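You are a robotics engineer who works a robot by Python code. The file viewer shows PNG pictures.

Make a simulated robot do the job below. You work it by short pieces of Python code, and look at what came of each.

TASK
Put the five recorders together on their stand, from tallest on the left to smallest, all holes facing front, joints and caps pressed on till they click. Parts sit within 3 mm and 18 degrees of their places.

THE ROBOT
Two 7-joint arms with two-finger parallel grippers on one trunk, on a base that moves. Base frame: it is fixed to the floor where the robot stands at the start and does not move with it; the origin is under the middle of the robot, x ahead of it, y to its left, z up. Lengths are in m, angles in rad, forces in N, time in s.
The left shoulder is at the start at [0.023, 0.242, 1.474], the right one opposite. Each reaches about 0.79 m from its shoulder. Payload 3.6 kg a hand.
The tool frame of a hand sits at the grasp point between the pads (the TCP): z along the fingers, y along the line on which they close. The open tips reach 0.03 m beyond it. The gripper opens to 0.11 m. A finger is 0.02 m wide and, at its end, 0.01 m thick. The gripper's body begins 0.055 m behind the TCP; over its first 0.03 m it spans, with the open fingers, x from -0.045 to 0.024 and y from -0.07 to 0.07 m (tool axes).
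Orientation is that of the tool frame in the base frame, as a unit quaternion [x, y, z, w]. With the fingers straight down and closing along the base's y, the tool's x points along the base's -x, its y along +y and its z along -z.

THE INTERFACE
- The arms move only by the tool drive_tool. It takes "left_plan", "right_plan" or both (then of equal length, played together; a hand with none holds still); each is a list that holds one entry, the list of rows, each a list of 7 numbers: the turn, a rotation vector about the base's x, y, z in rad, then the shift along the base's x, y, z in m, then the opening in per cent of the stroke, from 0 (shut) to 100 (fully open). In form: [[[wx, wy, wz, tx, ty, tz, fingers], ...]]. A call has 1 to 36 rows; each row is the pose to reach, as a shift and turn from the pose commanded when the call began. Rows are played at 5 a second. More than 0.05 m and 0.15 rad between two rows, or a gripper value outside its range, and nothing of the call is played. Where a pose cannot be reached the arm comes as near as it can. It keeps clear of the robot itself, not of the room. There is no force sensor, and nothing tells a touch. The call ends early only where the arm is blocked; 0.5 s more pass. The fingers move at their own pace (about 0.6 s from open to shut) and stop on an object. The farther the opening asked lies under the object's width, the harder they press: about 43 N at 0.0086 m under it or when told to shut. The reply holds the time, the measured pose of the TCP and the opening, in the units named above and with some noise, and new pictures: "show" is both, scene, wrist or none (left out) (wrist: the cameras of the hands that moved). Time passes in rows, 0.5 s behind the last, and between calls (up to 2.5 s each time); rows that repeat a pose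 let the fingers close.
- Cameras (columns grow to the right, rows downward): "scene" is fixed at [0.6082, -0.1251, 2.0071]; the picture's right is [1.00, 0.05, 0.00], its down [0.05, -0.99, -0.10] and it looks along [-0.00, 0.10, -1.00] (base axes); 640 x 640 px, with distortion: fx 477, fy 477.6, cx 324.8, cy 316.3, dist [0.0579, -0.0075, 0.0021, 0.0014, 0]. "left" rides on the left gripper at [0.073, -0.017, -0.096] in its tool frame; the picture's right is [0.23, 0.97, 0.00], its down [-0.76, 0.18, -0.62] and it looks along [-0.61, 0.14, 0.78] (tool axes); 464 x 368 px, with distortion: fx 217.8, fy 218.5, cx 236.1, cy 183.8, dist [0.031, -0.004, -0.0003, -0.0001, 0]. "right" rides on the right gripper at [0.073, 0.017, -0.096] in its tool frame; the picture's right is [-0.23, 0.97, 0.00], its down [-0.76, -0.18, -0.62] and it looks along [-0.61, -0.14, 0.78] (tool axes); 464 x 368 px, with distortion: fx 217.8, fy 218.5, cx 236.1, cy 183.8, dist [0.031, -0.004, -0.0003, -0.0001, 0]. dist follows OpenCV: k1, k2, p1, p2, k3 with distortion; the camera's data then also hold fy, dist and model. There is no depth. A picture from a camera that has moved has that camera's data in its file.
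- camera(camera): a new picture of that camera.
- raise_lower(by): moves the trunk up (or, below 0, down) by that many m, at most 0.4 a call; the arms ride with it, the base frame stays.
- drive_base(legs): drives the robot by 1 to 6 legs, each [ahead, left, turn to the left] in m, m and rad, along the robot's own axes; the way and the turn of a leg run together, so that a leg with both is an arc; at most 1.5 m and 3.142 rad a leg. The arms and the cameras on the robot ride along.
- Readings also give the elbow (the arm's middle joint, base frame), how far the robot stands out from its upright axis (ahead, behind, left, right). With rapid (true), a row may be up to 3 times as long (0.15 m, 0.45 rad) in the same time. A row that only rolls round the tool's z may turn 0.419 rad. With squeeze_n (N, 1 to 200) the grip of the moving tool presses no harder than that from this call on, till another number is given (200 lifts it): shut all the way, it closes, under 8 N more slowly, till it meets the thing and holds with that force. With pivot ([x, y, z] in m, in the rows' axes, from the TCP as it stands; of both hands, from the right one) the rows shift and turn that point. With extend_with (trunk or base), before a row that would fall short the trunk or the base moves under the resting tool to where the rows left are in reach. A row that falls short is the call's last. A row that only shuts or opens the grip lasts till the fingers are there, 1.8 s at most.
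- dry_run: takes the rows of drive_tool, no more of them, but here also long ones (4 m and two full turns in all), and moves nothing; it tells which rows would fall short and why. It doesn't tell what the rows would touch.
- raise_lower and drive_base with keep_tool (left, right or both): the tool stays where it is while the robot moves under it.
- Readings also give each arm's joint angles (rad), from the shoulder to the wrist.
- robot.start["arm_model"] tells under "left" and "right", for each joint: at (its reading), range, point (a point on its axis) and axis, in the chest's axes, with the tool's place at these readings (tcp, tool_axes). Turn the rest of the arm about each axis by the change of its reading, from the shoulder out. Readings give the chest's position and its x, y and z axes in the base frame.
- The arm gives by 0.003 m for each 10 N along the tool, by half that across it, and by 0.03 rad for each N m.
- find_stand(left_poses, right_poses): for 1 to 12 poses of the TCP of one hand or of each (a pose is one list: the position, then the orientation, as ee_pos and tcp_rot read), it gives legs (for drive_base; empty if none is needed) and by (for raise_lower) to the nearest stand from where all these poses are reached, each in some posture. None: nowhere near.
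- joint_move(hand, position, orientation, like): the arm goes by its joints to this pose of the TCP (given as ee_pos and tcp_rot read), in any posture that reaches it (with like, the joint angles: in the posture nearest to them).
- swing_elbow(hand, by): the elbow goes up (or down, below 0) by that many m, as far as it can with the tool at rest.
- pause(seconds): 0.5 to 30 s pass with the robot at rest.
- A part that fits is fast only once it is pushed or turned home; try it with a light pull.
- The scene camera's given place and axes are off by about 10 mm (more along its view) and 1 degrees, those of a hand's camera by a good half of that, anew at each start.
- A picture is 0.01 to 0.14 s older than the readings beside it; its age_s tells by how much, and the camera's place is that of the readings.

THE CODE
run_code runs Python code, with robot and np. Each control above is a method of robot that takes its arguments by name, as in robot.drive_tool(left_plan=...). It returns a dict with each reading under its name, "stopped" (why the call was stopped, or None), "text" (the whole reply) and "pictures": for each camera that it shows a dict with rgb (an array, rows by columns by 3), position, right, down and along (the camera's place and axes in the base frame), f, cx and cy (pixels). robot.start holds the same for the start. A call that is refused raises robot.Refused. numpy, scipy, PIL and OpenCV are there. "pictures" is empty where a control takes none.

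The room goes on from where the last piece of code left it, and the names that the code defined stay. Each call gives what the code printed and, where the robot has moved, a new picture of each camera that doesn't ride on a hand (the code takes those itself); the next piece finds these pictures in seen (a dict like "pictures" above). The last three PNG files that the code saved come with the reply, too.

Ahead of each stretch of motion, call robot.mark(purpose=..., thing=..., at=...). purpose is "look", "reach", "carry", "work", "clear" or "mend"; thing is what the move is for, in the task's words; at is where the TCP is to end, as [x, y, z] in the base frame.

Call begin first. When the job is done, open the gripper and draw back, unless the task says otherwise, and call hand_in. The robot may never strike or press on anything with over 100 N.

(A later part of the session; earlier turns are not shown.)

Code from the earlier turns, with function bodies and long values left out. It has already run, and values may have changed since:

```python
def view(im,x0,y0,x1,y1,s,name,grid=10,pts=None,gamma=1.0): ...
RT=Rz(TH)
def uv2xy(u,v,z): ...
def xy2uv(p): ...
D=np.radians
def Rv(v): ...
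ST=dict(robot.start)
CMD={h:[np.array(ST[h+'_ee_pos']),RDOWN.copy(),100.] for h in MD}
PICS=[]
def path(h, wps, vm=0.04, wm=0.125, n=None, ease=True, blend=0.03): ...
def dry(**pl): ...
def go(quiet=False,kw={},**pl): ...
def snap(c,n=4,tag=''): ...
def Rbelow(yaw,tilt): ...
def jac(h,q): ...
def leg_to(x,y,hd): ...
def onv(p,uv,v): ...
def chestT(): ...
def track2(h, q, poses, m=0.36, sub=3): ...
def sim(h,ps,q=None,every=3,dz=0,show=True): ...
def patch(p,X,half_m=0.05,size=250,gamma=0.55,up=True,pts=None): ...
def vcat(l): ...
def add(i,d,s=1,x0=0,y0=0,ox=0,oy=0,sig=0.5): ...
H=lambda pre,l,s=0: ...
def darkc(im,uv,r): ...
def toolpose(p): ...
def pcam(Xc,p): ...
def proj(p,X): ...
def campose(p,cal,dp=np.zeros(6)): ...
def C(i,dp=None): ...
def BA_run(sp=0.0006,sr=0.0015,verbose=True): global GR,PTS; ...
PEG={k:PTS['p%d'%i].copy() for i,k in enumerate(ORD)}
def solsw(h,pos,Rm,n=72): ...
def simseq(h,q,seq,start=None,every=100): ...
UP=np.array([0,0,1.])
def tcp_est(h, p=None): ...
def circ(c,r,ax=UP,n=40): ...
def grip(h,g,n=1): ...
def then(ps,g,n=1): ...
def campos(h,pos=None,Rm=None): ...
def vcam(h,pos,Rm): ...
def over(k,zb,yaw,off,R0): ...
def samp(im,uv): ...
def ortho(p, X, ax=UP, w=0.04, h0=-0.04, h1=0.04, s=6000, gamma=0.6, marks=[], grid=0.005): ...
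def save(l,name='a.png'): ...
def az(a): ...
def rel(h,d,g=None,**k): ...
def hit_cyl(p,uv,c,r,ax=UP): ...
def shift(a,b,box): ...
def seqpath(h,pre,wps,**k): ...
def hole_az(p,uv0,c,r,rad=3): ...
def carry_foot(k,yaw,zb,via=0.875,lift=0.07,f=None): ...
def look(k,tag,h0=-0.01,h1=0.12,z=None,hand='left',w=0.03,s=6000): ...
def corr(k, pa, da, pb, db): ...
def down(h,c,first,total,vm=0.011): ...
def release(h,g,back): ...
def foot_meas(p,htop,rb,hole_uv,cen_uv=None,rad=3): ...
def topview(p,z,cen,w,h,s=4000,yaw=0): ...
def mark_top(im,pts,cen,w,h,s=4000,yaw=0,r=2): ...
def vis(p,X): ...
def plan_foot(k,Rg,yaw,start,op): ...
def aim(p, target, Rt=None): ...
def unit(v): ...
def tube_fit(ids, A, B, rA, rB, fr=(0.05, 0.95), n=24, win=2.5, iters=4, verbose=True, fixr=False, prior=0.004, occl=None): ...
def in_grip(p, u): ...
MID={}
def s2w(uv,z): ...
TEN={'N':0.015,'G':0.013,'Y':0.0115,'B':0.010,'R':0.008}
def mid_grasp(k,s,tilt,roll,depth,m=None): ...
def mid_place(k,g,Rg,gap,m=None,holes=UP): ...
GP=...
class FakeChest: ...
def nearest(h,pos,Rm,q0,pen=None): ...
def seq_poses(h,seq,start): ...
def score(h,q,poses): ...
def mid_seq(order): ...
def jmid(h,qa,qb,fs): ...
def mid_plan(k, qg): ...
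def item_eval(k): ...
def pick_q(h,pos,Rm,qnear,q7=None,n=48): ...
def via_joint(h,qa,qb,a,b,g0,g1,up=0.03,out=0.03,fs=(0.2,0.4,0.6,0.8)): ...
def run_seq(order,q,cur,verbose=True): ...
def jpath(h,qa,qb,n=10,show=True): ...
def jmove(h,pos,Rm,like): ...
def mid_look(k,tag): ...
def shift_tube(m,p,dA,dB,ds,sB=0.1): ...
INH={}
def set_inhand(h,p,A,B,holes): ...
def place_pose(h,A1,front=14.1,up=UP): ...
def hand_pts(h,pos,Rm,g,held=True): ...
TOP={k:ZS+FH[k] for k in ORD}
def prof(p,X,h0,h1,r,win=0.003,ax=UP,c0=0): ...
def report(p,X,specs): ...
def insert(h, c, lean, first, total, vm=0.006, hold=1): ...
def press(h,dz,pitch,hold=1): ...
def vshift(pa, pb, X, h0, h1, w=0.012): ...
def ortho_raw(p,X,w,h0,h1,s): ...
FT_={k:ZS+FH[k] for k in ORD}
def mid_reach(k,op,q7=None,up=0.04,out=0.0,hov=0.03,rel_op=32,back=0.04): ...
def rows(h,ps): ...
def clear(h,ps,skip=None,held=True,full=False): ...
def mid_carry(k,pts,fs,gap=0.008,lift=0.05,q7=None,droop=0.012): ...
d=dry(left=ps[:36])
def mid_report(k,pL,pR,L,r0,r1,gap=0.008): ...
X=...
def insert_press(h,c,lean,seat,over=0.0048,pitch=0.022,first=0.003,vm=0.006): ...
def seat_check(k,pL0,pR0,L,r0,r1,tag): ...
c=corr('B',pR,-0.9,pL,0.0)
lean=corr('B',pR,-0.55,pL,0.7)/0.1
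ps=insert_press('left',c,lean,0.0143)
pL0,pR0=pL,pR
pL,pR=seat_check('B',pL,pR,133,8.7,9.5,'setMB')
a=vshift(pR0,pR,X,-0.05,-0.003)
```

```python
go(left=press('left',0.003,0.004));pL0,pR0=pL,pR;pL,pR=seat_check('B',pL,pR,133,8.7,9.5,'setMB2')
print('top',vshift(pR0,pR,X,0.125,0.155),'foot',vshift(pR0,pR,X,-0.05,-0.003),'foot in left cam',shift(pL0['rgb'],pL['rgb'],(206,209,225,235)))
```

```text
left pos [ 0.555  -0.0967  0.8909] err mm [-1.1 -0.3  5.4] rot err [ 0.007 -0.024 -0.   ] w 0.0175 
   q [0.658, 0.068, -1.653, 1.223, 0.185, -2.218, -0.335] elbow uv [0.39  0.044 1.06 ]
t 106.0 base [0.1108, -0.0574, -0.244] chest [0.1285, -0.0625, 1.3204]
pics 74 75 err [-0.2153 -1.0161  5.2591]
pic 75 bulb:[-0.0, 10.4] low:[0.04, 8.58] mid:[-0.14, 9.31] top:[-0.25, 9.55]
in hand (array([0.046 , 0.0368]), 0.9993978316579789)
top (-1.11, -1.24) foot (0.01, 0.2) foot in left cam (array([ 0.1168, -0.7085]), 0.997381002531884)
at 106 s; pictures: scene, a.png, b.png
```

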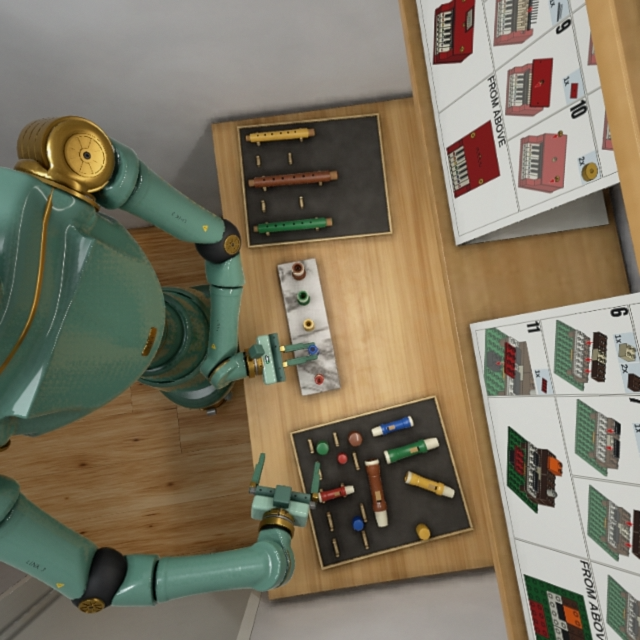

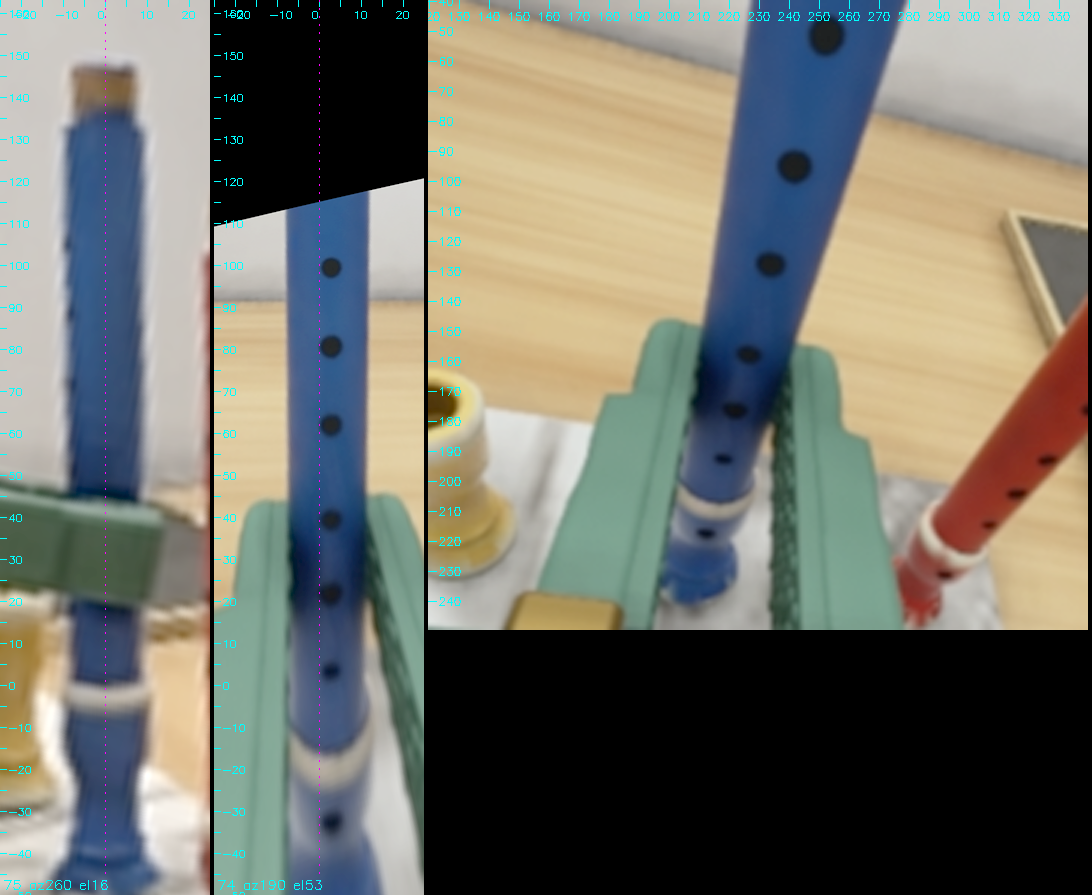

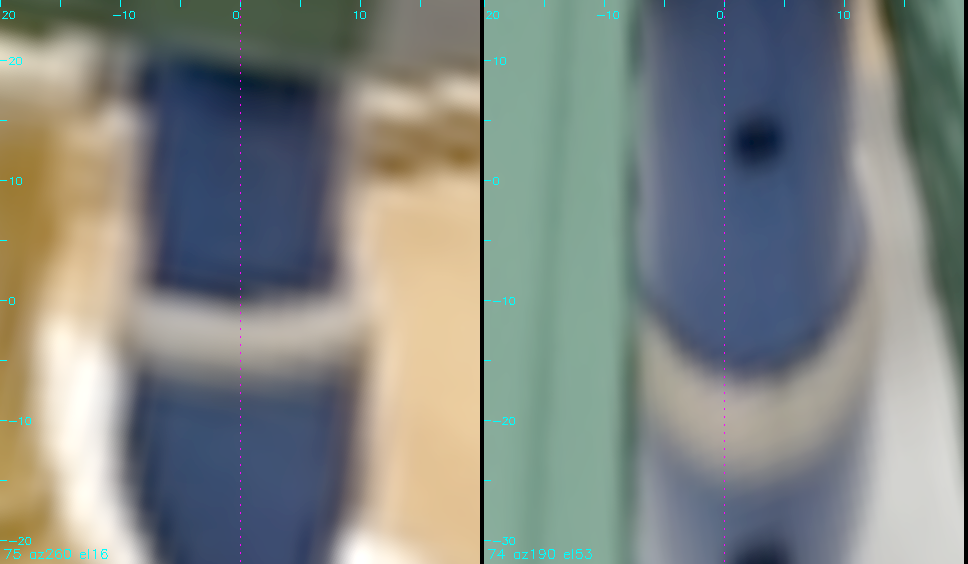

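```python
TOP['B']=FT_['B']+0.1465;INH['left']=None
ids=[0,2,3,6,9,12,50,56,57,68,69]
m=MID['Y'];A,B,ra,rb=tube_fit(ids,m['A'],m['B'],0.0102,0.011,win=2);print(A,B,ra,rb,m)
GP['Y']=(0.044,D(15),D(8),0.0215)
def mid_reach(k,op,pts,fs,rel_op=32,back=0.04,hov=0.03,unload=(0.005,0.024),q7=-2.3):
    g,Rg=mid_grasp(k,*GP[k]);INH['left']=INH_last
    u=press('left',-unload[0],-unload[1],hold=0)[0];INH['left']=None;p0,R0=u[0],u[1];qn=np.array(ST['left_joint angles'])
    pre=[u,[p0,R0,rel_op],[p0,R0,rel_op]];a=p0-R0[:,2]*back+UP*0.005
    qa=pick_q('left',a,R0,qn);qb=pick_q('left',g+UP*0.07,Rg,np.array([0.0,0.25,0.4,1.5,0.9,-2.0,q7]),q7);print('qb',qb,xy2uv(a),xy2uv(g))
    Rs=jmid('left',qa,qb,fs)
    w=[(a,R0,rel_op)]+[(uv2xy(*x),y,op) for x,y in zip(pts,Rs)]+[(g+UP*0.06,Rg,op),(g+UP*hov,Rg,op)]
    return seqpath('left',pre,w,vm=0.04,wm=0.135,blend=0.018),g
INH_last={'A':np.array([-0.0308,0.0002,0.0306]),'ax':np.array([0.9774,-0.0081,-0.2114])}
ps,g=mid_reach('Y',33,[(0.485,-0.11,0.945),(0.49,0.02,0.96),(0.50,0.17,0.94),(0.505,0.30,0.91)],(0.12,0.35,0.62,0.87))
sim('left',ps,every=4);clear('left',ps,held=False);dry(left=ps[:36]);
```

```text
{0: (45, 0.51), 2: (48, 0.59), 3: (45, 0.61), 6: (35, 0.21), 9: (20, 0.26), 12: (10, 0.67), 50: (30, 0.33), 56: (21, 0.17), 57: (23, 0.26), 68: (31, 0.36), 69: (30, 0.54)}
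[0.3808 0.4596 0.8063] [0.533  0.4838 0.8056] 0.010778406198200438 0.011632347610816213 {'A': array([0.3808, 0.4599, 0.8055]), 'B': array([0.533 , 0.4838, 0.8054]), 'rA': np.float64(0.010806969833883861), 'rB': np.float64(0.012077434795289804)}
qb [-0.1993  0.5575  0.6402  1.5921  1.417  -2.5133 -2.2945] [ 0.4892 -0.2011  0.9034] [0.5097 0.3759 0.826 ]
 0 [ 0.66  0.07 -1.66  1.22  0.19 -2.21 -0.34] elb [0.39 0.04 1.06] wr [ 0.34 -0.21  0.93] err 0.000
 4 [ 0.56  0.09 -1.57  1.39  0.21 -2.39 -0.36] elb [0.37 0.06 1.05] wr [ 0.31 -0.21  0.95] err 0.000
 8 [ 0.17  0.18 -0.93  1.89  0.22 -2.59 -0.94] elb [0.29 0.13 1.01] wr [ 0.35 -0.15  1.05] err 0.000
12 [-0.05 -0.1  -0.3   2.07  0.11 -2.58 -1.67] elb [0.21 0.09 1.01] wr [ 0.43 -0.08  1.1 ] err 0.000
16 [ 0.12 -0.24  0.44  2.02  0.24 -2.65 -2.31] elb [0.25 0.05 1.02] wr [0.53 0.07 1.1 ] err 0.000
20 [ 0.27  0.05  0.98  1.72  0.53 -2.63 -2.76] elb [0.32 0.13 1.02] wr [0.56 0.28 1.08] err 0.000
23 [ 0.    0.34  0.81  1.47  0.93 -2.39 -2.68] elb [0.29 0.24 1.03] wr [0.56 0.35 1.04] err 0.000
left elbow v 0.04..0.24  zmin 1.01  max dq 0.20
rows 24 low z [0.857, 0.857, 0.876, 0.907, 0.916, 0.916, 0.917, 0.908, 0.899, 0.883, 0.866, 0.835] 
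  recorders mm [8, 15, 15, 17, 22, 22, 45, 62, 56, 53, 55, 49, 51, 60, 78, 93, 107, 133, 167, 203, 240, 276, 291, 289] 
  wall 0.021@22 other hand 0.144@3 umax 0.64
dry: left hand would fall short: row 15, 16, 17, 18 (row 15: the arm would meet the robot's body; short by 0.012 m and 0.052 rad; another posture of the arm reaches the last pose; with extend_with the robot looks for a place from which the rows are in reach)
at 106 s; pictures: scene
```

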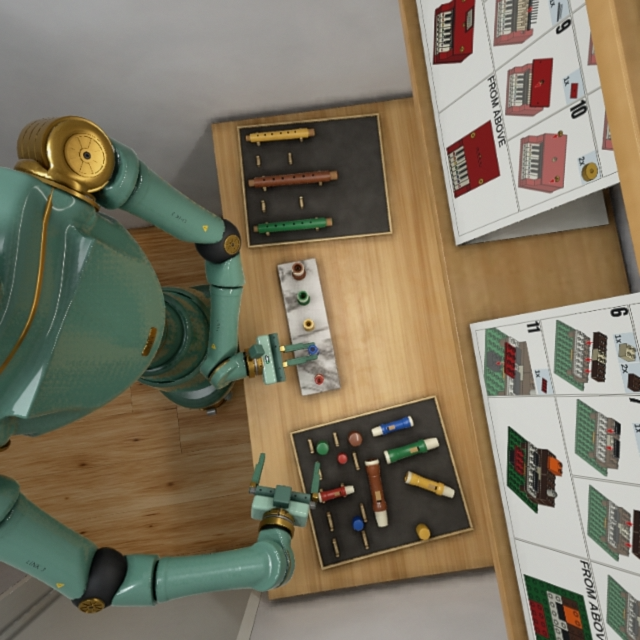

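```python
for pts,fs in [([(0.50,-0.11,0.945),(0.57,0.02,0.955),(0.58,0.17,0.93),(0.53,0.30,0.90)],(0.1,0.3,0.55,0.85)),([(0.51,-0.11,0.945),(0.61,0.02,0.95),(0.62,0.17,0.92),(0.55,0.30,0.895)],(0.08,0.28,0.52,0.82))]:
    ps,g=mid_reach('Y',33,pts,fs)
    sim('left',ps,every=4);clear('left',ps,held=False);dry(left=ps[:36]);
```

```text
qb [-0.1993  0.5575  0.6402  1.5921  1.417  -2.5133 -2.2945] [ 0.4892 -0.2011  0.9034] [0.5097 0.3759 0.826 ]
 0 [ 0.66  0.07 -1.66  1.22  0.19 -2.21 -0.34] elb [0.39 0.04 1.06] wr [ 0.34 -0.21  0.93] err 0.000
 4 [ 0.57  0.09 -1.58  1.39  0.2  -2.39 -0.35] elb [0.37 0.06 1.05] wr [ 0.31 -0.2   0.95] err 0.000
 8 [ 0.28  0.29 -0.98  1.87  0.36 -2.57 -0.87] elb [0.34 0.15 1.03] wr [ 0.38 -0.13  1.05] err 0.000
12 [ 0.14  0.16 -0.3   1.91  0.43 -2.58 -1.52] elb [0.3  0.14 1.01] wr [ 0.5  -0.05  1.09] err 0.000
16 [ 0.22 -0.01  0.36  1.77  0.38 -2.59 -2.19] elb [0.31 0.1  1.02] wr [0.59 0.08 1.09] err 0.000
20 [ 0.27  0.1   0.93  1.64  0.54 -2.58 -2.72] elb [0.33 0.14 1.02] wr [0.58 0.28 1.07] err 0.000
23 [ 0.    0.34  0.81  1.47  0.94 -2.39 -2.68] elb [0.29 0.24 1.03] wr [0.56 0.35 1.04] err 0.000
left elbow v 0.04..0.24  zmin 1.01  max dq 0.20
rows 24 low z [0.857, 0.857, 0.876, 0.91, 0.916, 0.915, 0.908, 0.897, 0.886, 0.871, 0.858, 0.834] 
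  recorders mm [8, 15, 15, 17, 20, 18, 46, 58, 48, 48, 45, 46, 53, 63, 69, 82, 105, 136, 169, 204, 241, 277, 291, 289] 
  wall 0.021@22 other hand 0.144@3 umax 0.68
dry: every row is in reach
qb [-0.1993  0.5575  0.6402  1.5921  1.417  -2.5133 -2.2945] [ 0.4892 -0.2011  0.9034] [0.5097 0.3759 0.826 ]
 0 [ 0.66  0.07 -1.66  1.22  0.19 -2.21 -0.34] elb [0.39 0.04 1.06] wr [ 0.34 -0.21  0.93] err 0.000
 4 [ 0.57  0.1  -1.58  1.39  0.2  -2.39 -0.35] elb [0.38 0.06 1.05] wr [ 0.31 -0.2   0.95] err 0.000
 8 [ 0.4   0.38 -1.09  1.84  0.46 -2.54 -0.76] elb [0.38 0.16 1.04] wr [ 0.4  -0.13  1.04] err 0.000
12 [ 0.3   0.4  -0.5   1.79  0.75 -2.6  -1.26] elb [0.37 0.18 1.04] wr [ 0.53 -0.05  1.08] err 0.000
16 [ 0.23  0.26  0.14  1.62  0.76 -2.66 -1.85] elb [0.34 0.17 1.03] wr [0.62 0.09 1.08] err 0.000
20 [ 0.23  0.17  0.84  1.58  0.65 -2.59 -2.6 ] elb [0.33 0.16 1.02] wr [0.59 0.28 1.07] err 0.000
23 [ 0.    0.34  0.81  1.47  0.94 -2.39 -2.67] elb [0.29 0.24 1.03] wr [0.56 0.35 1.04] err 0.000
left elbow v 0.04..0.24  zmin 1.02  max dq 0.19
rows 24 low z [0.857, 0.857, 0.877, 0.91, 0.916, 0.912, 0.902, 0.888, 0.876, 0.863, 0.854, 0.835] 
  recorders mm [8, 15, 15, 17, 19, 15, 42, 50, 50, 57, 61, 64, 59, 57, 64, 83, 107, 136, 169, 204, 241, 277, 291, 289] 
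  wall 0.021@22 other hand 0.144@3 umax 0.71
dry: every row is in reach
at 106 s; pictures: scene
```

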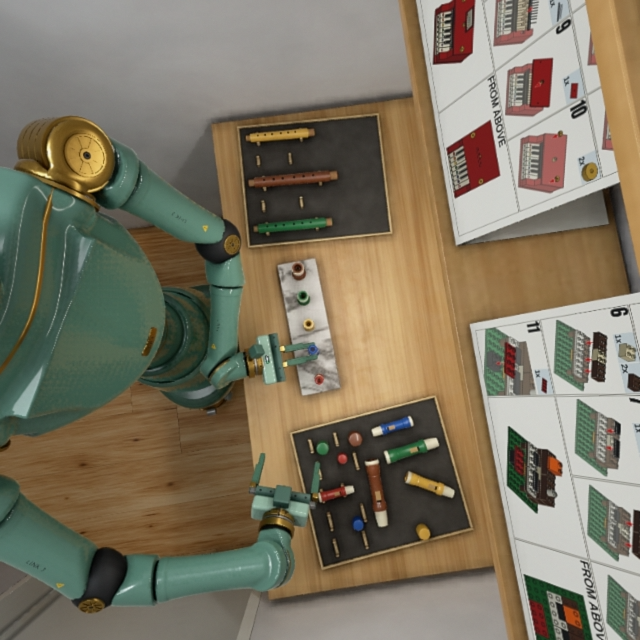

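```python
ps,g=mid_reach('Y',33,[(0.495,-0.11,0.945),(0.57,0.02,0.955),(0.58,0.17,0.93),(0.53,0.29,0.90)],(0.1,0.3,0.55,0.85),back=0.046,hov=0.045)
for i,f in zip(range(-4,0),(0.3,0.6,0.9,1.0)): ps[i][0]=ps[i][0]-RT[:,1]*0.012*f
clear('left',ps,held=False);d=dry(left=ps)
if 'every row' in d['text']:
    robot.mark(purpose='reach',thing='yellow middle joint',at=g.tolist())
    go(left=ps);pL=mid_look('Y','preMY');pS=snap('scene',4);pR=snap('right',6,'afterMB')
    P,_=hand_pts('left',*CMD['left'],held=False)
    wl=[uv2xy(u,0.442+0.039*(u-0.363),z) for u in np.arange(0.4,0.7,0.02) for z in (0.78,0.9,1.04)]
    save([view(pS['rgb'],170,40,400,230,4,None,grid=20,pts=proj(C(pS),wl)),patch(C(pR),CMD['left'][0]+UP*0.1,0.2,600,0.7,pts=np.array(wl))],'b.png')
```

```text
qb [-0.1993  0.5575  0.6402  1.5921  1.417  -2.5133 -2.2945] [ 0.4833 -0.2014  0.9046] [0.5097 0.3759 0.826 ]
rows 24 low z [0.857, 0.857, 0.875, 0.907, 0.916, 0.915, 0.91, 0.898, 0.888, 0.872, 0.859, 0.846] 
  recorders mm [8, 15, 15, 17, 27, 20, 43, 58, 49, 47, 46, 45, 50, 58, 67, 77, 97, 125, 157, 191, 223, 256, 279, 279] 
  wall 0.033@23 other hand 0.144@3 umax 0.68
dry: every row is in reach
left pos [0.4321 0.4525 0.8714] err mm [-0.4 -0.4  0.4] rot err [0.001 0.001 0.004] w 0.0354 
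   q [0.051, 0.281, 0.869, 1.557, 0.934, -2.524, -2.639] elbow uv [0.297 0.215 1.025]
t 111.5 base [0.1108, -0.0574, -0.244] chest [0.1304, -0.0643, 1.3189]
pic 76 [-0.9676 -0.431  -0.4105]
at 112 s; pictures: scene, a.png, b.png
```

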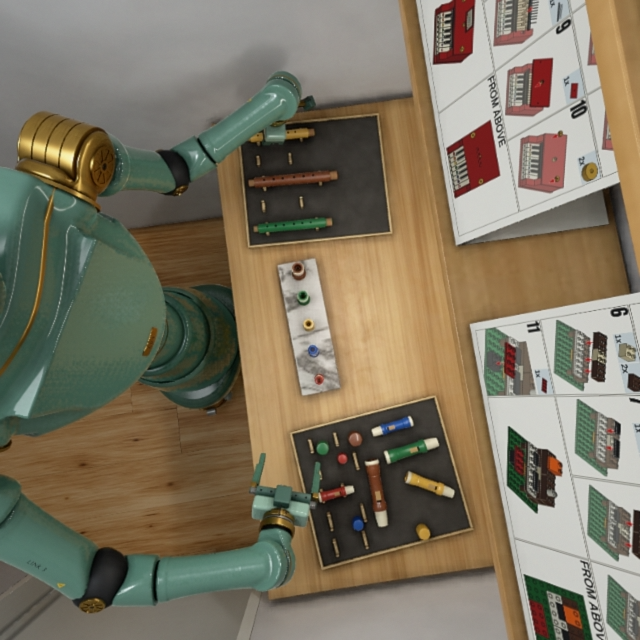

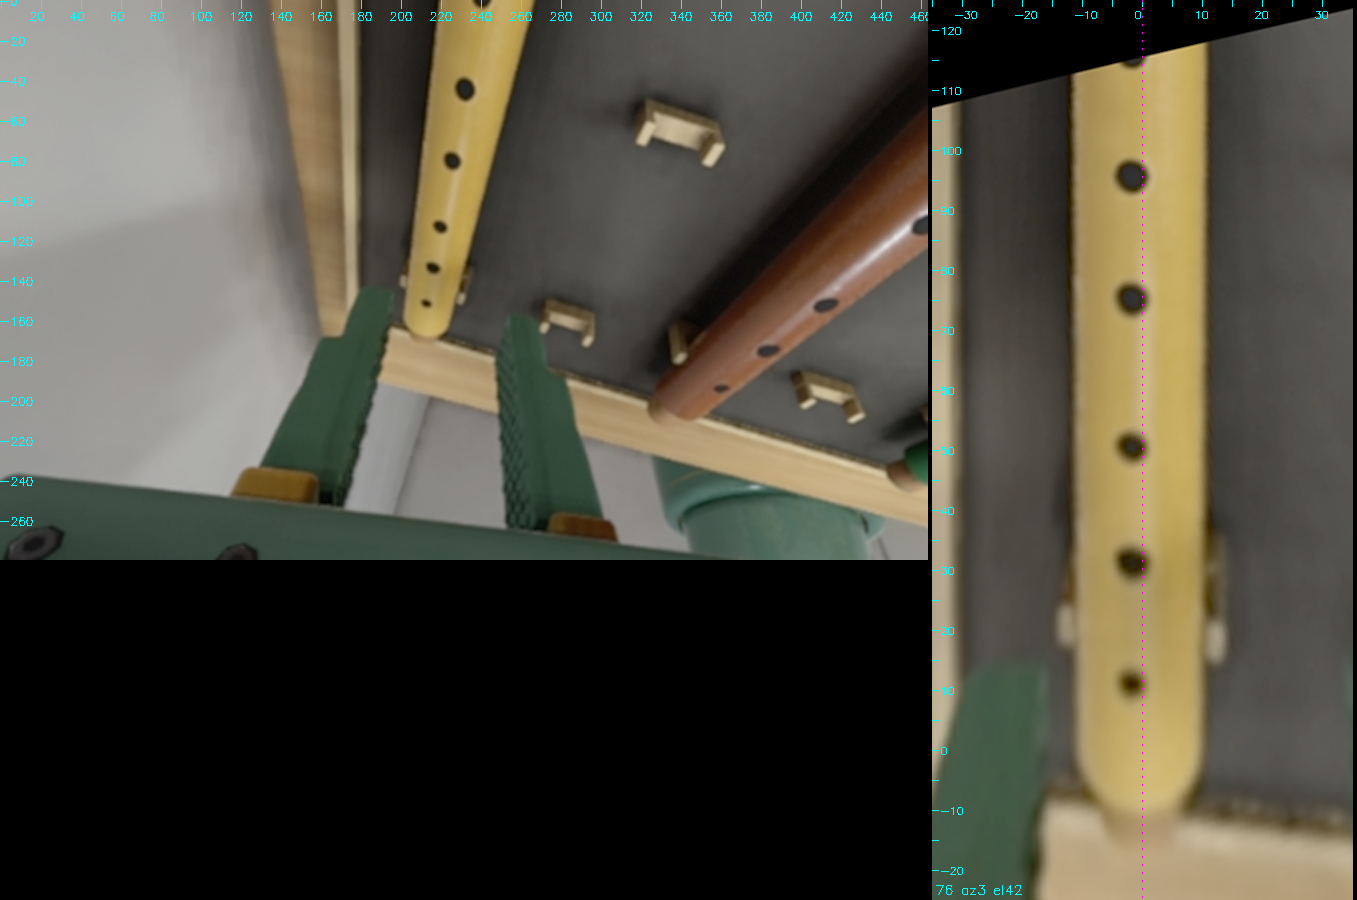

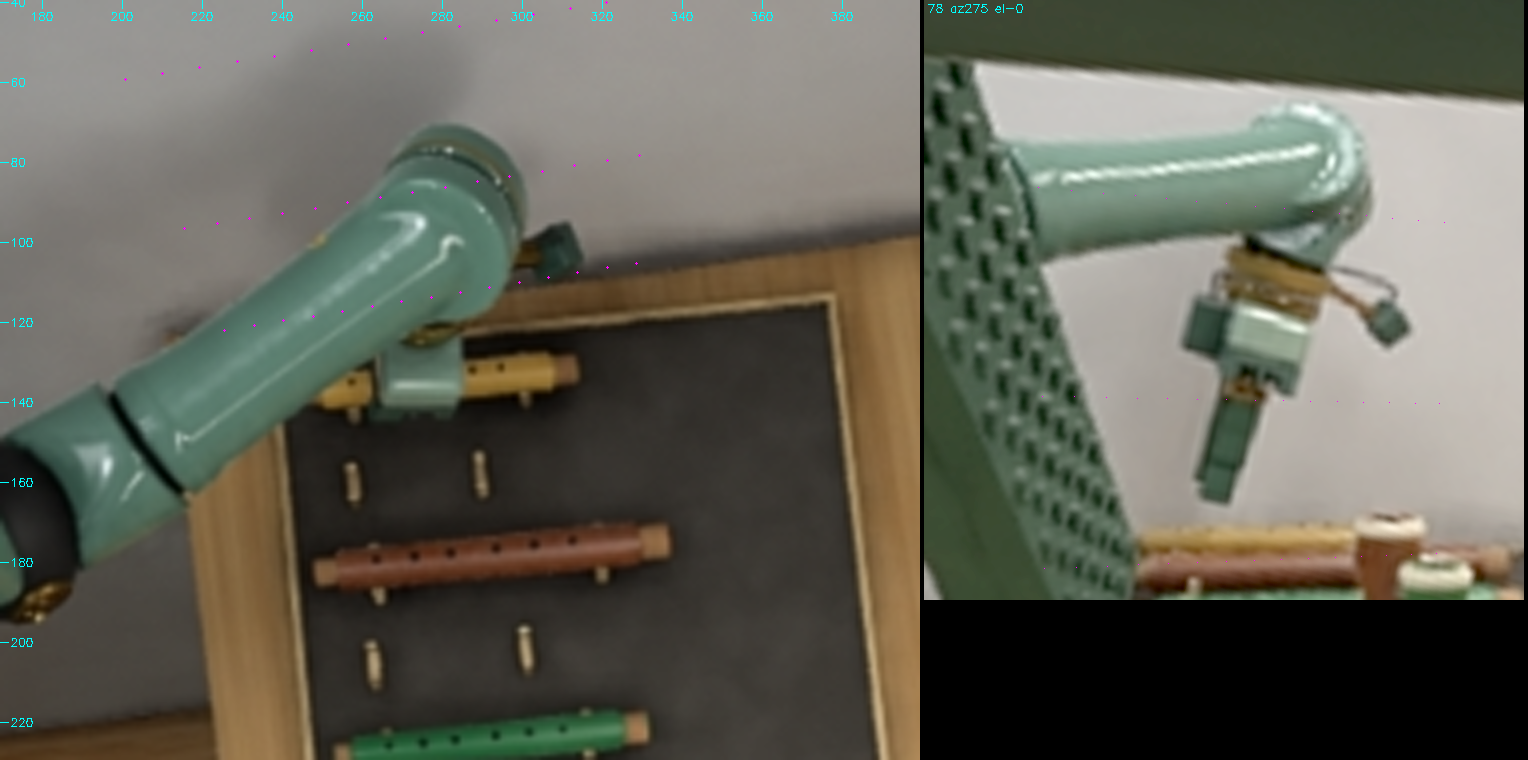

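```python
shift_tube(MID['Y'],76,-0.4,-0.4,2.5);MID['Y']['A'][2]=0.8058;MID['Y']['B'][2]=0.8058
GP['Y']=(0.042,D(15),D(8),0.0215)
g,Rg=mid_grasp('Y',*GP['Y']);tp,tR=aim(PICS[76],g,Rg)
go(left=then(then(path('left',[(tp+UP*0.024-RT[:,1]*0.003,tR,32),(tp,tR,32)],vm=0.015,blend=0.004),32),0))
pL=mid_look('Y','gripMY')
```

```text
left pos [0.4297 0.466  0.8269] err mm [-2.2  0.5 -0.5] rot err [ 0.003 -0.001  0.003] w 0.0193 
   q [-0.023, 0.37, 0.759, 1.375, 0.874, -2.206, -2.744] elbow uv [0.291 0.243 1.032]
t 113.4 base [0.1108, -0.0574, -0.244] chest [0.1303, -0.0643, 1.3189]
pic 79 [-1.6636 -0.1729 -1.5386]
at 113 s; pictures: scene, a.png
```

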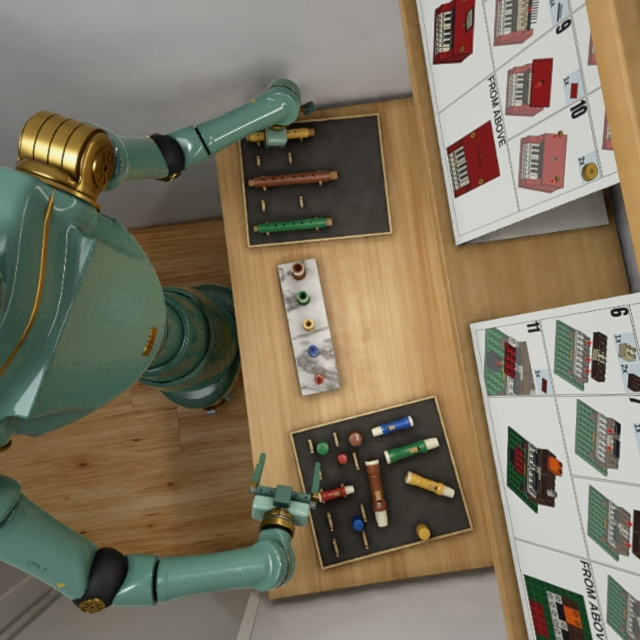

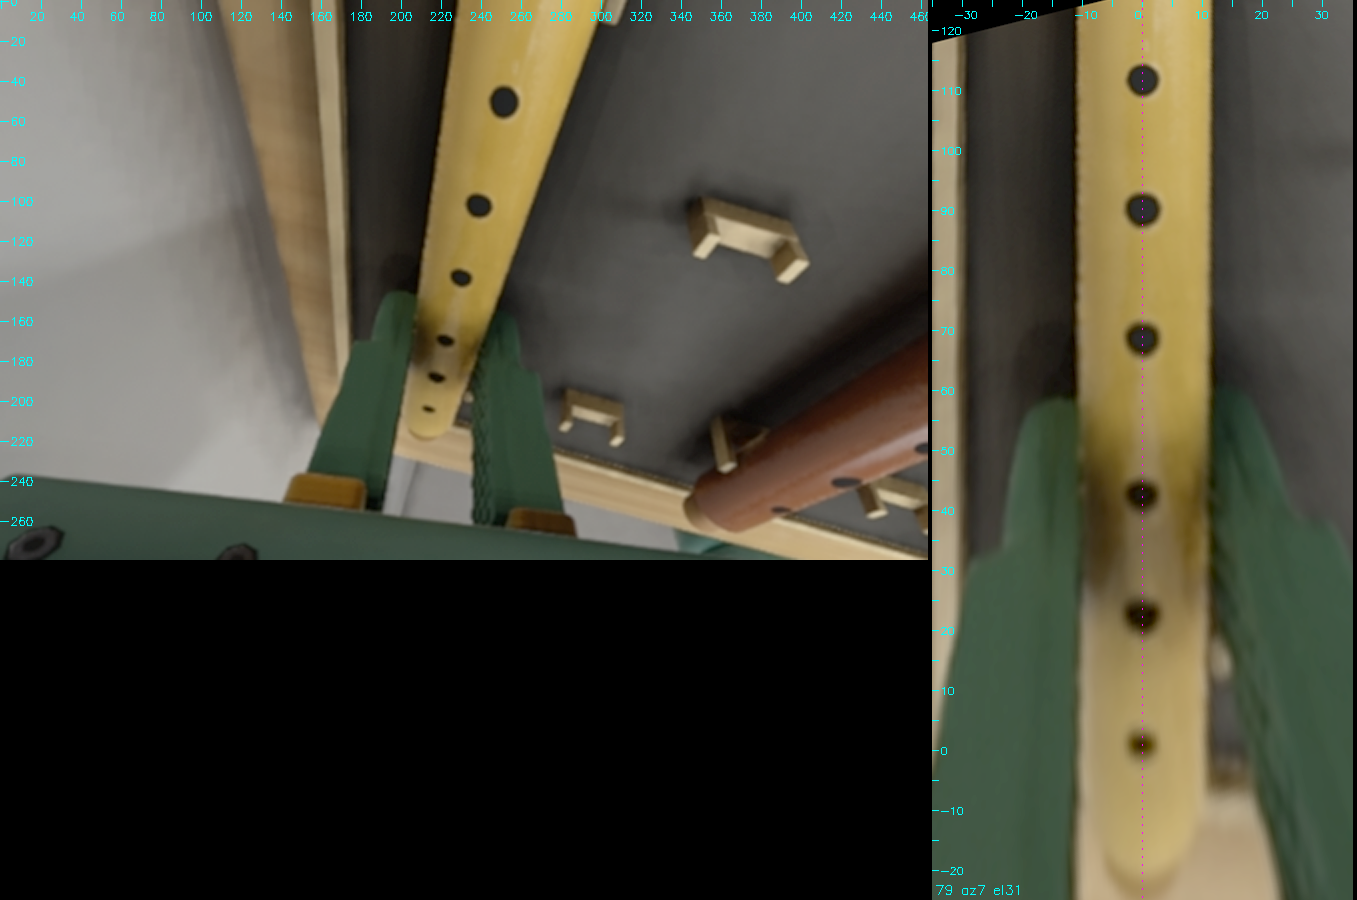

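```python
shift_tube(MID['Y'],79,0.3,0.3,0)
set_inhand('left',PICS[79],MID['Y']['A'],MID['Y']['B'],UP)
TEN['Y']=0.0105
ps=mid_carry('Y',[(0.53,0.29,0.905),(0.58,0.17,0.95),(0.57,0.02,0.985),(0.54,-0.08,0.975)],(0.15,0.42,0.7,0.9),q7=-0.8,lift=0.045,droop=0.006)
sim('left',ps,every=4);clear('left',ps,'Y');d=dry(left=ps[:36])
if 'every row' in d['text']:
    robot.mark(purpose='carry',thing='yellow middle joint',at=ps[-1][0].tolist())
```

```text
{'A': array([-0.0406,  0.0002,  0.031 ]), 'ax': array([ 0.9669, -0.0027, -0.2551]), 'holes': array([-0.253 , -0.1392, -0.9574]), 'L': np.float64(0.15407765006756707)}
qb [-0.0372 -0.0855 -0.6493  1.6787 -0.954  -1.5441 -1.2837] [ 0.529  -0.1332  0.9261]
 0 [-0.05  0.39  0.75  1.44  0.98 -2.31 -2.66] elb [0.29 0.25 1.04] wr [0.56 0.35 1.03] err 0.000
 4 [ 0.15  0.04  0.59  1.82  0.48 -2.57 -2.41] elb [0.3  0.13 1.01] wr [0.57 0.17 1.08] err 0.000
 8 [ 0.11 -0.04  0.05  1.94  0.04 -2.38 -2.08] elb [0.27 0.09 1.01] wr [ 0.53 -0.    1.1 ] err 0.000
12 [ 0.05 -0.01 -0.44  1.94 -0.31 -2.13 -1.7 ] elb [0.25 0.1  1.01] wr [ 0.43 -0.11  1.08] err 0.000
16 [ 0.07  0.05 -0.79  1.72 -0.66 -1.82 -1.2 ] elb [0.26 0.11 1.01] wr [ 0.35 -0.16  1.01] err 0.000
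18 [ 0.09  0.04 -0.83  1.57 -0.73 -1.75 -1.05] elb [0.26 0.1  1.01] wr [ 0.35 -0.17  0.97] err 0.000
left elbow v 0.09..0.25  zmin 1.01  max dq 0.22
rows 19 low z [0.811, 0.841, 0.854, 0.867, 0.88, 0.889, 0.898, 0.905, 0.907, 0.91, 0.915, 0.917, 0.911, 0.906, 0.902, 0.896, 0.887, 0.867, 0.853] 
  recorders mm [288, 280, 243, 205, 172, 141, 112, 90, 79, 78, 60, 45, 36, 32, 34, 28, 36, 29, 29] 
  wall 0.021@0 other hand 0.187@18 umax 0.70
dry: every row is in reach
at 113 s; pictures: scene
```

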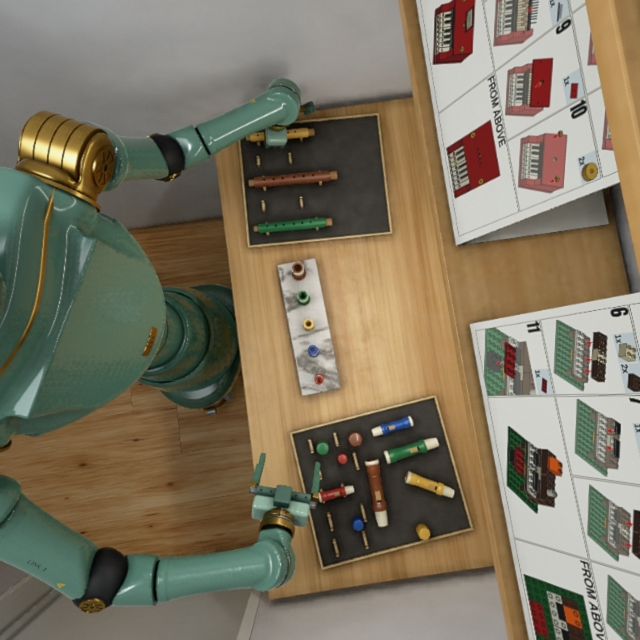

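```python
ps=[[CMD['left'][0]+UP*0.005,CMD['left'][1],0]]+ps
go(left=ps);pL,pR=look('Y','overMY',h0=-0.055,h1=0.2,z=FT_['Y'],w=0.025,s=4000)
X=mid_report('Y',pL,pR,153,9.8,10.8)
```

```text
left pos [ 0.5446 -0.0323  0.9245] err mm [ 0.  -0.5 -1.6] rot err [-0.002 -0.003  0.003] w 0.0193 
   q [0.141, 0.086, -0.904, 1.559, -0.616, -1.85, -0.969] elbow uv [0.28  0.108 1.009]
t 118.0 base [0.1108, -0.0574, -0.244] chest [0.1303, -0.0645, 1.319]
pics 80 81 err [ 1.1108 -0.7163 -1.8368]
pic 81 bulb:[-1.24, 12.22] tenon:[1.11, 6.23] low:[-0.35, 9.21] mid:[0.89, 10.22] top:[0.71, 10.22]
pic 80 low:[1.68, 10.23] top:[1.76, 10.52]
at 118 s; pictures: scene, a.png, b.png
```

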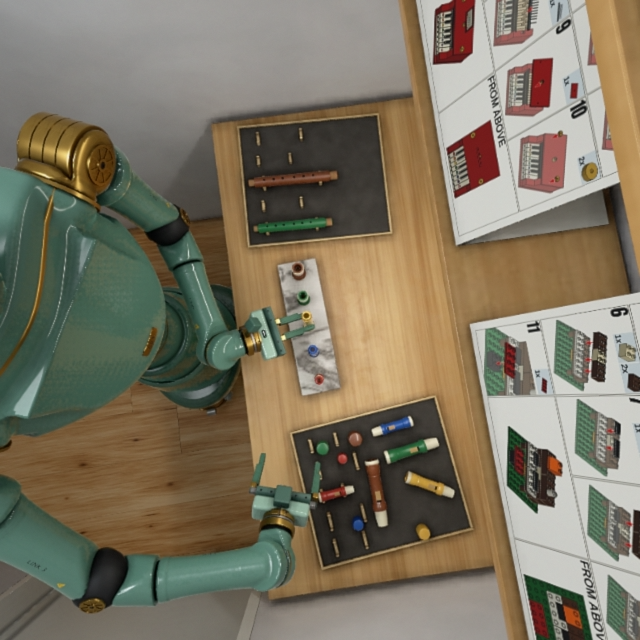

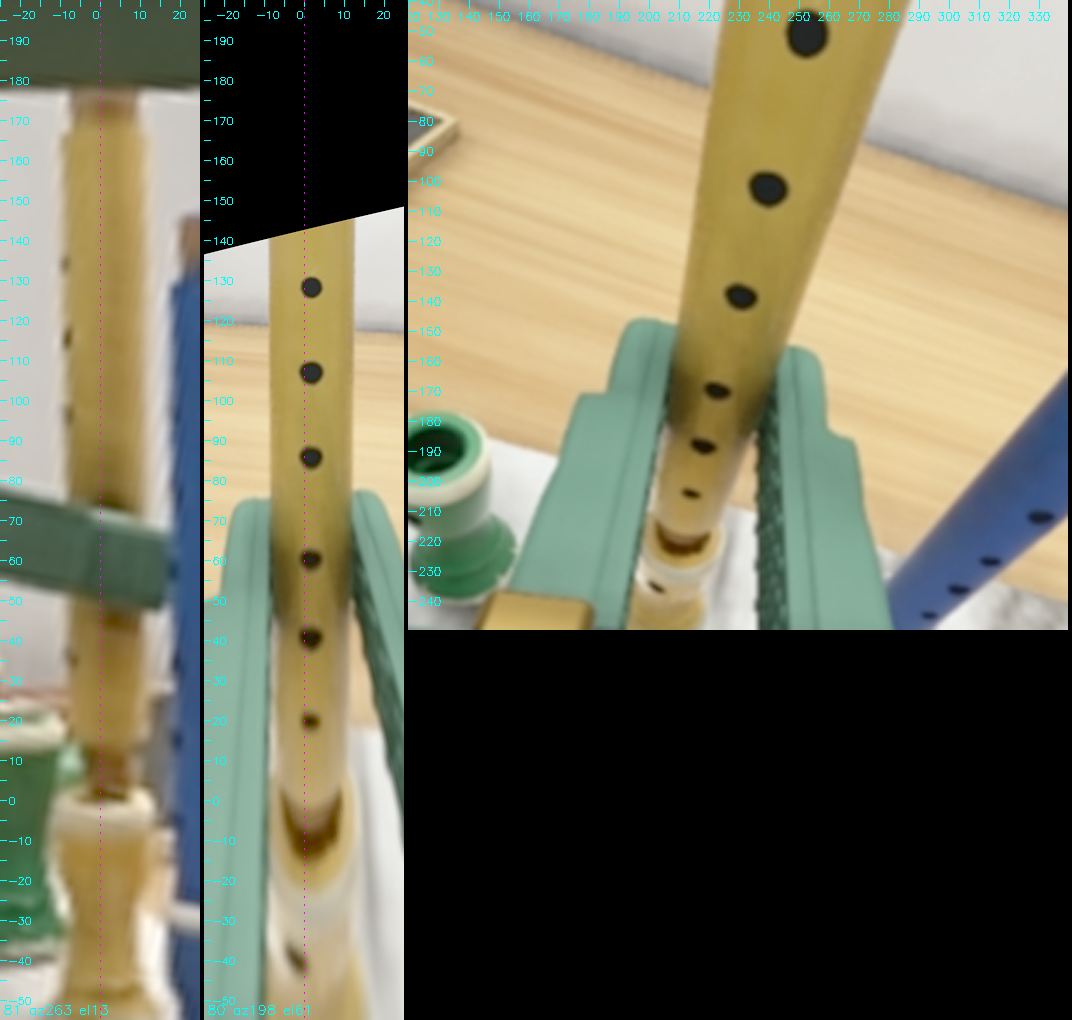

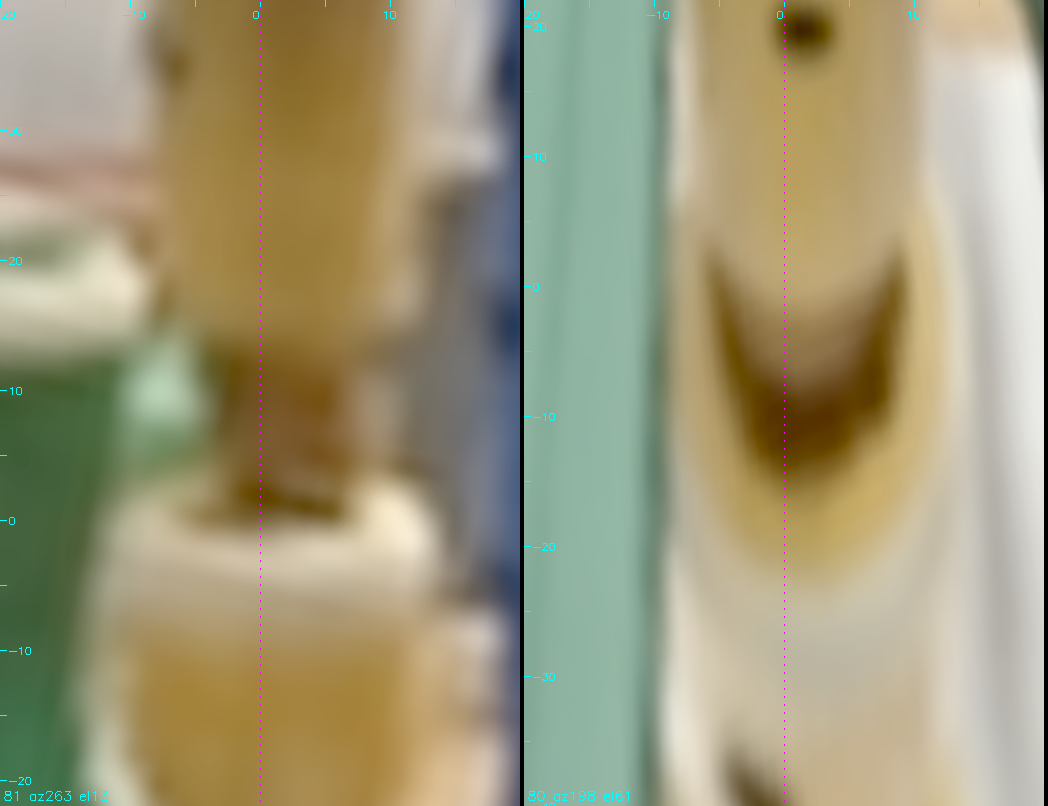

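```python
c=corr('Y',pR,-1.1,pL,0.0);lean=corr('Y',pR,-0.6,pL,0.15)/0.1;print(c,lean)
ps=insert_press('left',c,lean,0.0125,over=0.0078,pitch=0.024,first=0.0005,vm=0.005)
ps=[[CMD['left'][0]+c,CMD['left'][1],0]]+ps
robot.mark(purpose='work',thing='yellow middle joint',at=ps[-1][0].tolist())
go(left=ps);pL0,pR0=pL,pR;pL,pR=seat_check('Y',pL,pR,153,9.8,10.8,'setMY')
print('foot',vshift(pR0,pR,X,-0.055,-0.003))
```

```text
[-0.0012 -0.0004  0.    ] [-0.0065 -0.0036  0.    ]
left pos [ 0.544  -0.0335  0.911 ] err mm [ 0.3 -1.5  4.6] rot err [ 0.004 -0.018  0.005] w 0.0193 
   q [0.141, 0.075, -0.902, 1.508, -0.618, -1.826, -0.941] elbow uv [0.278 0.105 1.01 ]
t 119.8 base [0.1108, -0.0574, -0.244] chest [0.1295, -0.0653, 1.3205]
pics 82 83 err [ 1.1848 -1.073   4.2968]
pic 83 bulb:[-1.57, 12.04] low:[-0.24, 10.78] mid:[0.86, 10.34] top:[1.33, 10.49]
in hand (array([-0.0329, -0.0231]), 0.9956711541496923)
foot (-0.31, 0.17)
at 120 s; pictures: scene, a.png, b.png
```

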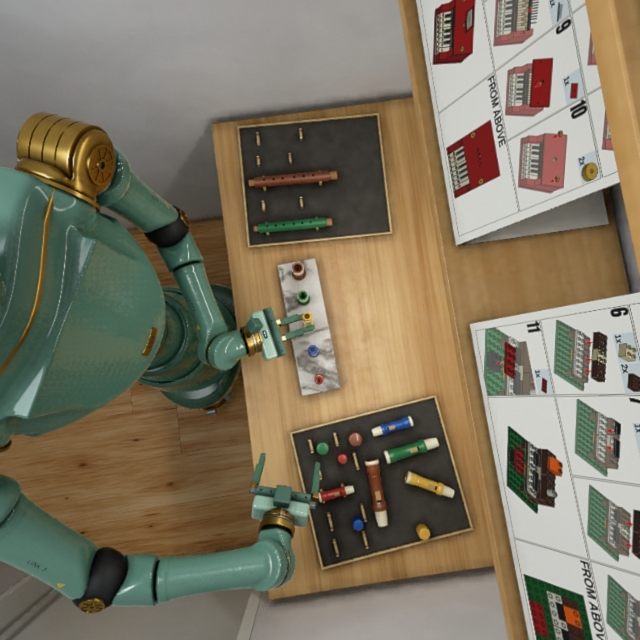

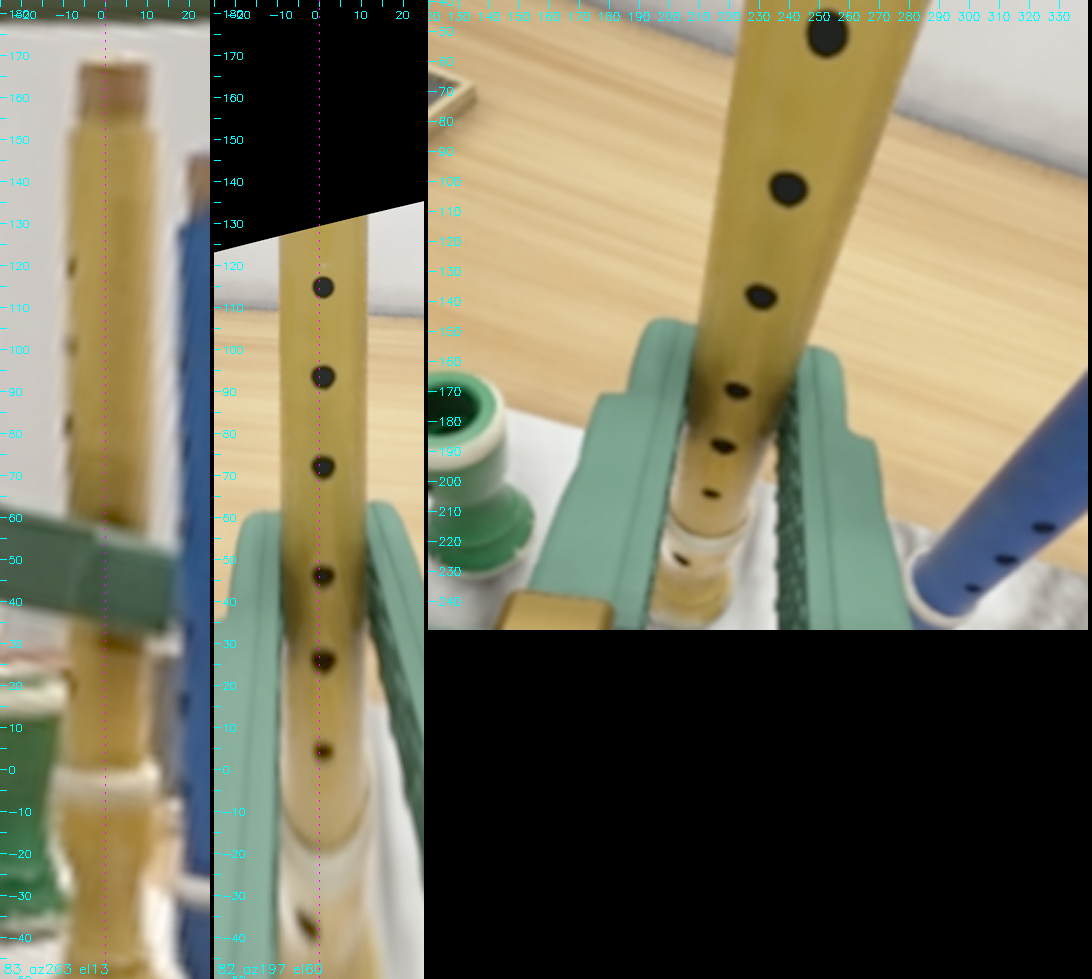

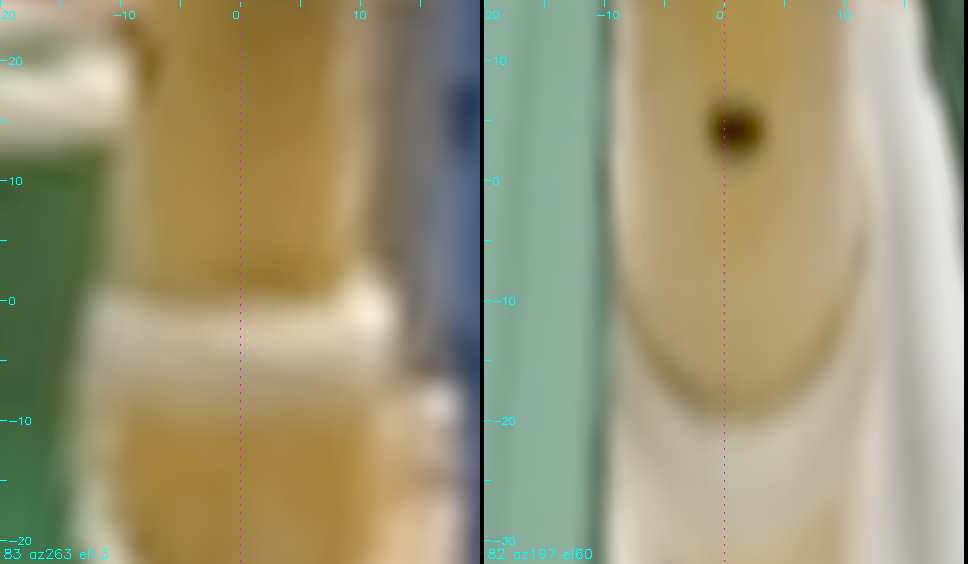

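```python
go(left=press('left',0.0025,0.006));pL0,pR0=pL,pR;pL,pR=seat_check('Y',pL,pR,153,9.8,10.8,'setMY2')
print('top',vshift(pR0,pR,X,0.14,0.172),'foot',vshift(pR0,pR,X,-0.055,-0.003),'foot in left cam',shift(pL0['rgb'],pL['rgb'],(198,219,224,245)))
```

```text
left pos [ 0.544  -0.0335  0.9109] err mm [ 0.3 -1.5  6.9] rot err [ 0.006 -0.023 -0.002] w 0.0193 
   q [0.141, 0.079, -0.904, 1.511, -0.616, -1.82, -0.944] elbow uv [0.278 0.107 1.009]
t 120.5 base [0.1108, -0.0574, -0.244] chest [0.1291, -0.0654, 1.3206]
pics 84 85 err [ 0.8229 -1.2881  6.4383]
pic 85 bulb:[-1.25, 12.21] low:[0.59, 11.23] mid:[1.01, 10.35] top:[1.32, 10.45]
in hand (array([0.0553, 0.0088]), 0.9970993722386479)
top (-0.01, 0.54) foot (0.33, 1.15) foot in left cam (array([-0.0124, -0.0361]), 0.9908817772686779)
at 120 s; pictures: scene, a.png, b.png
```

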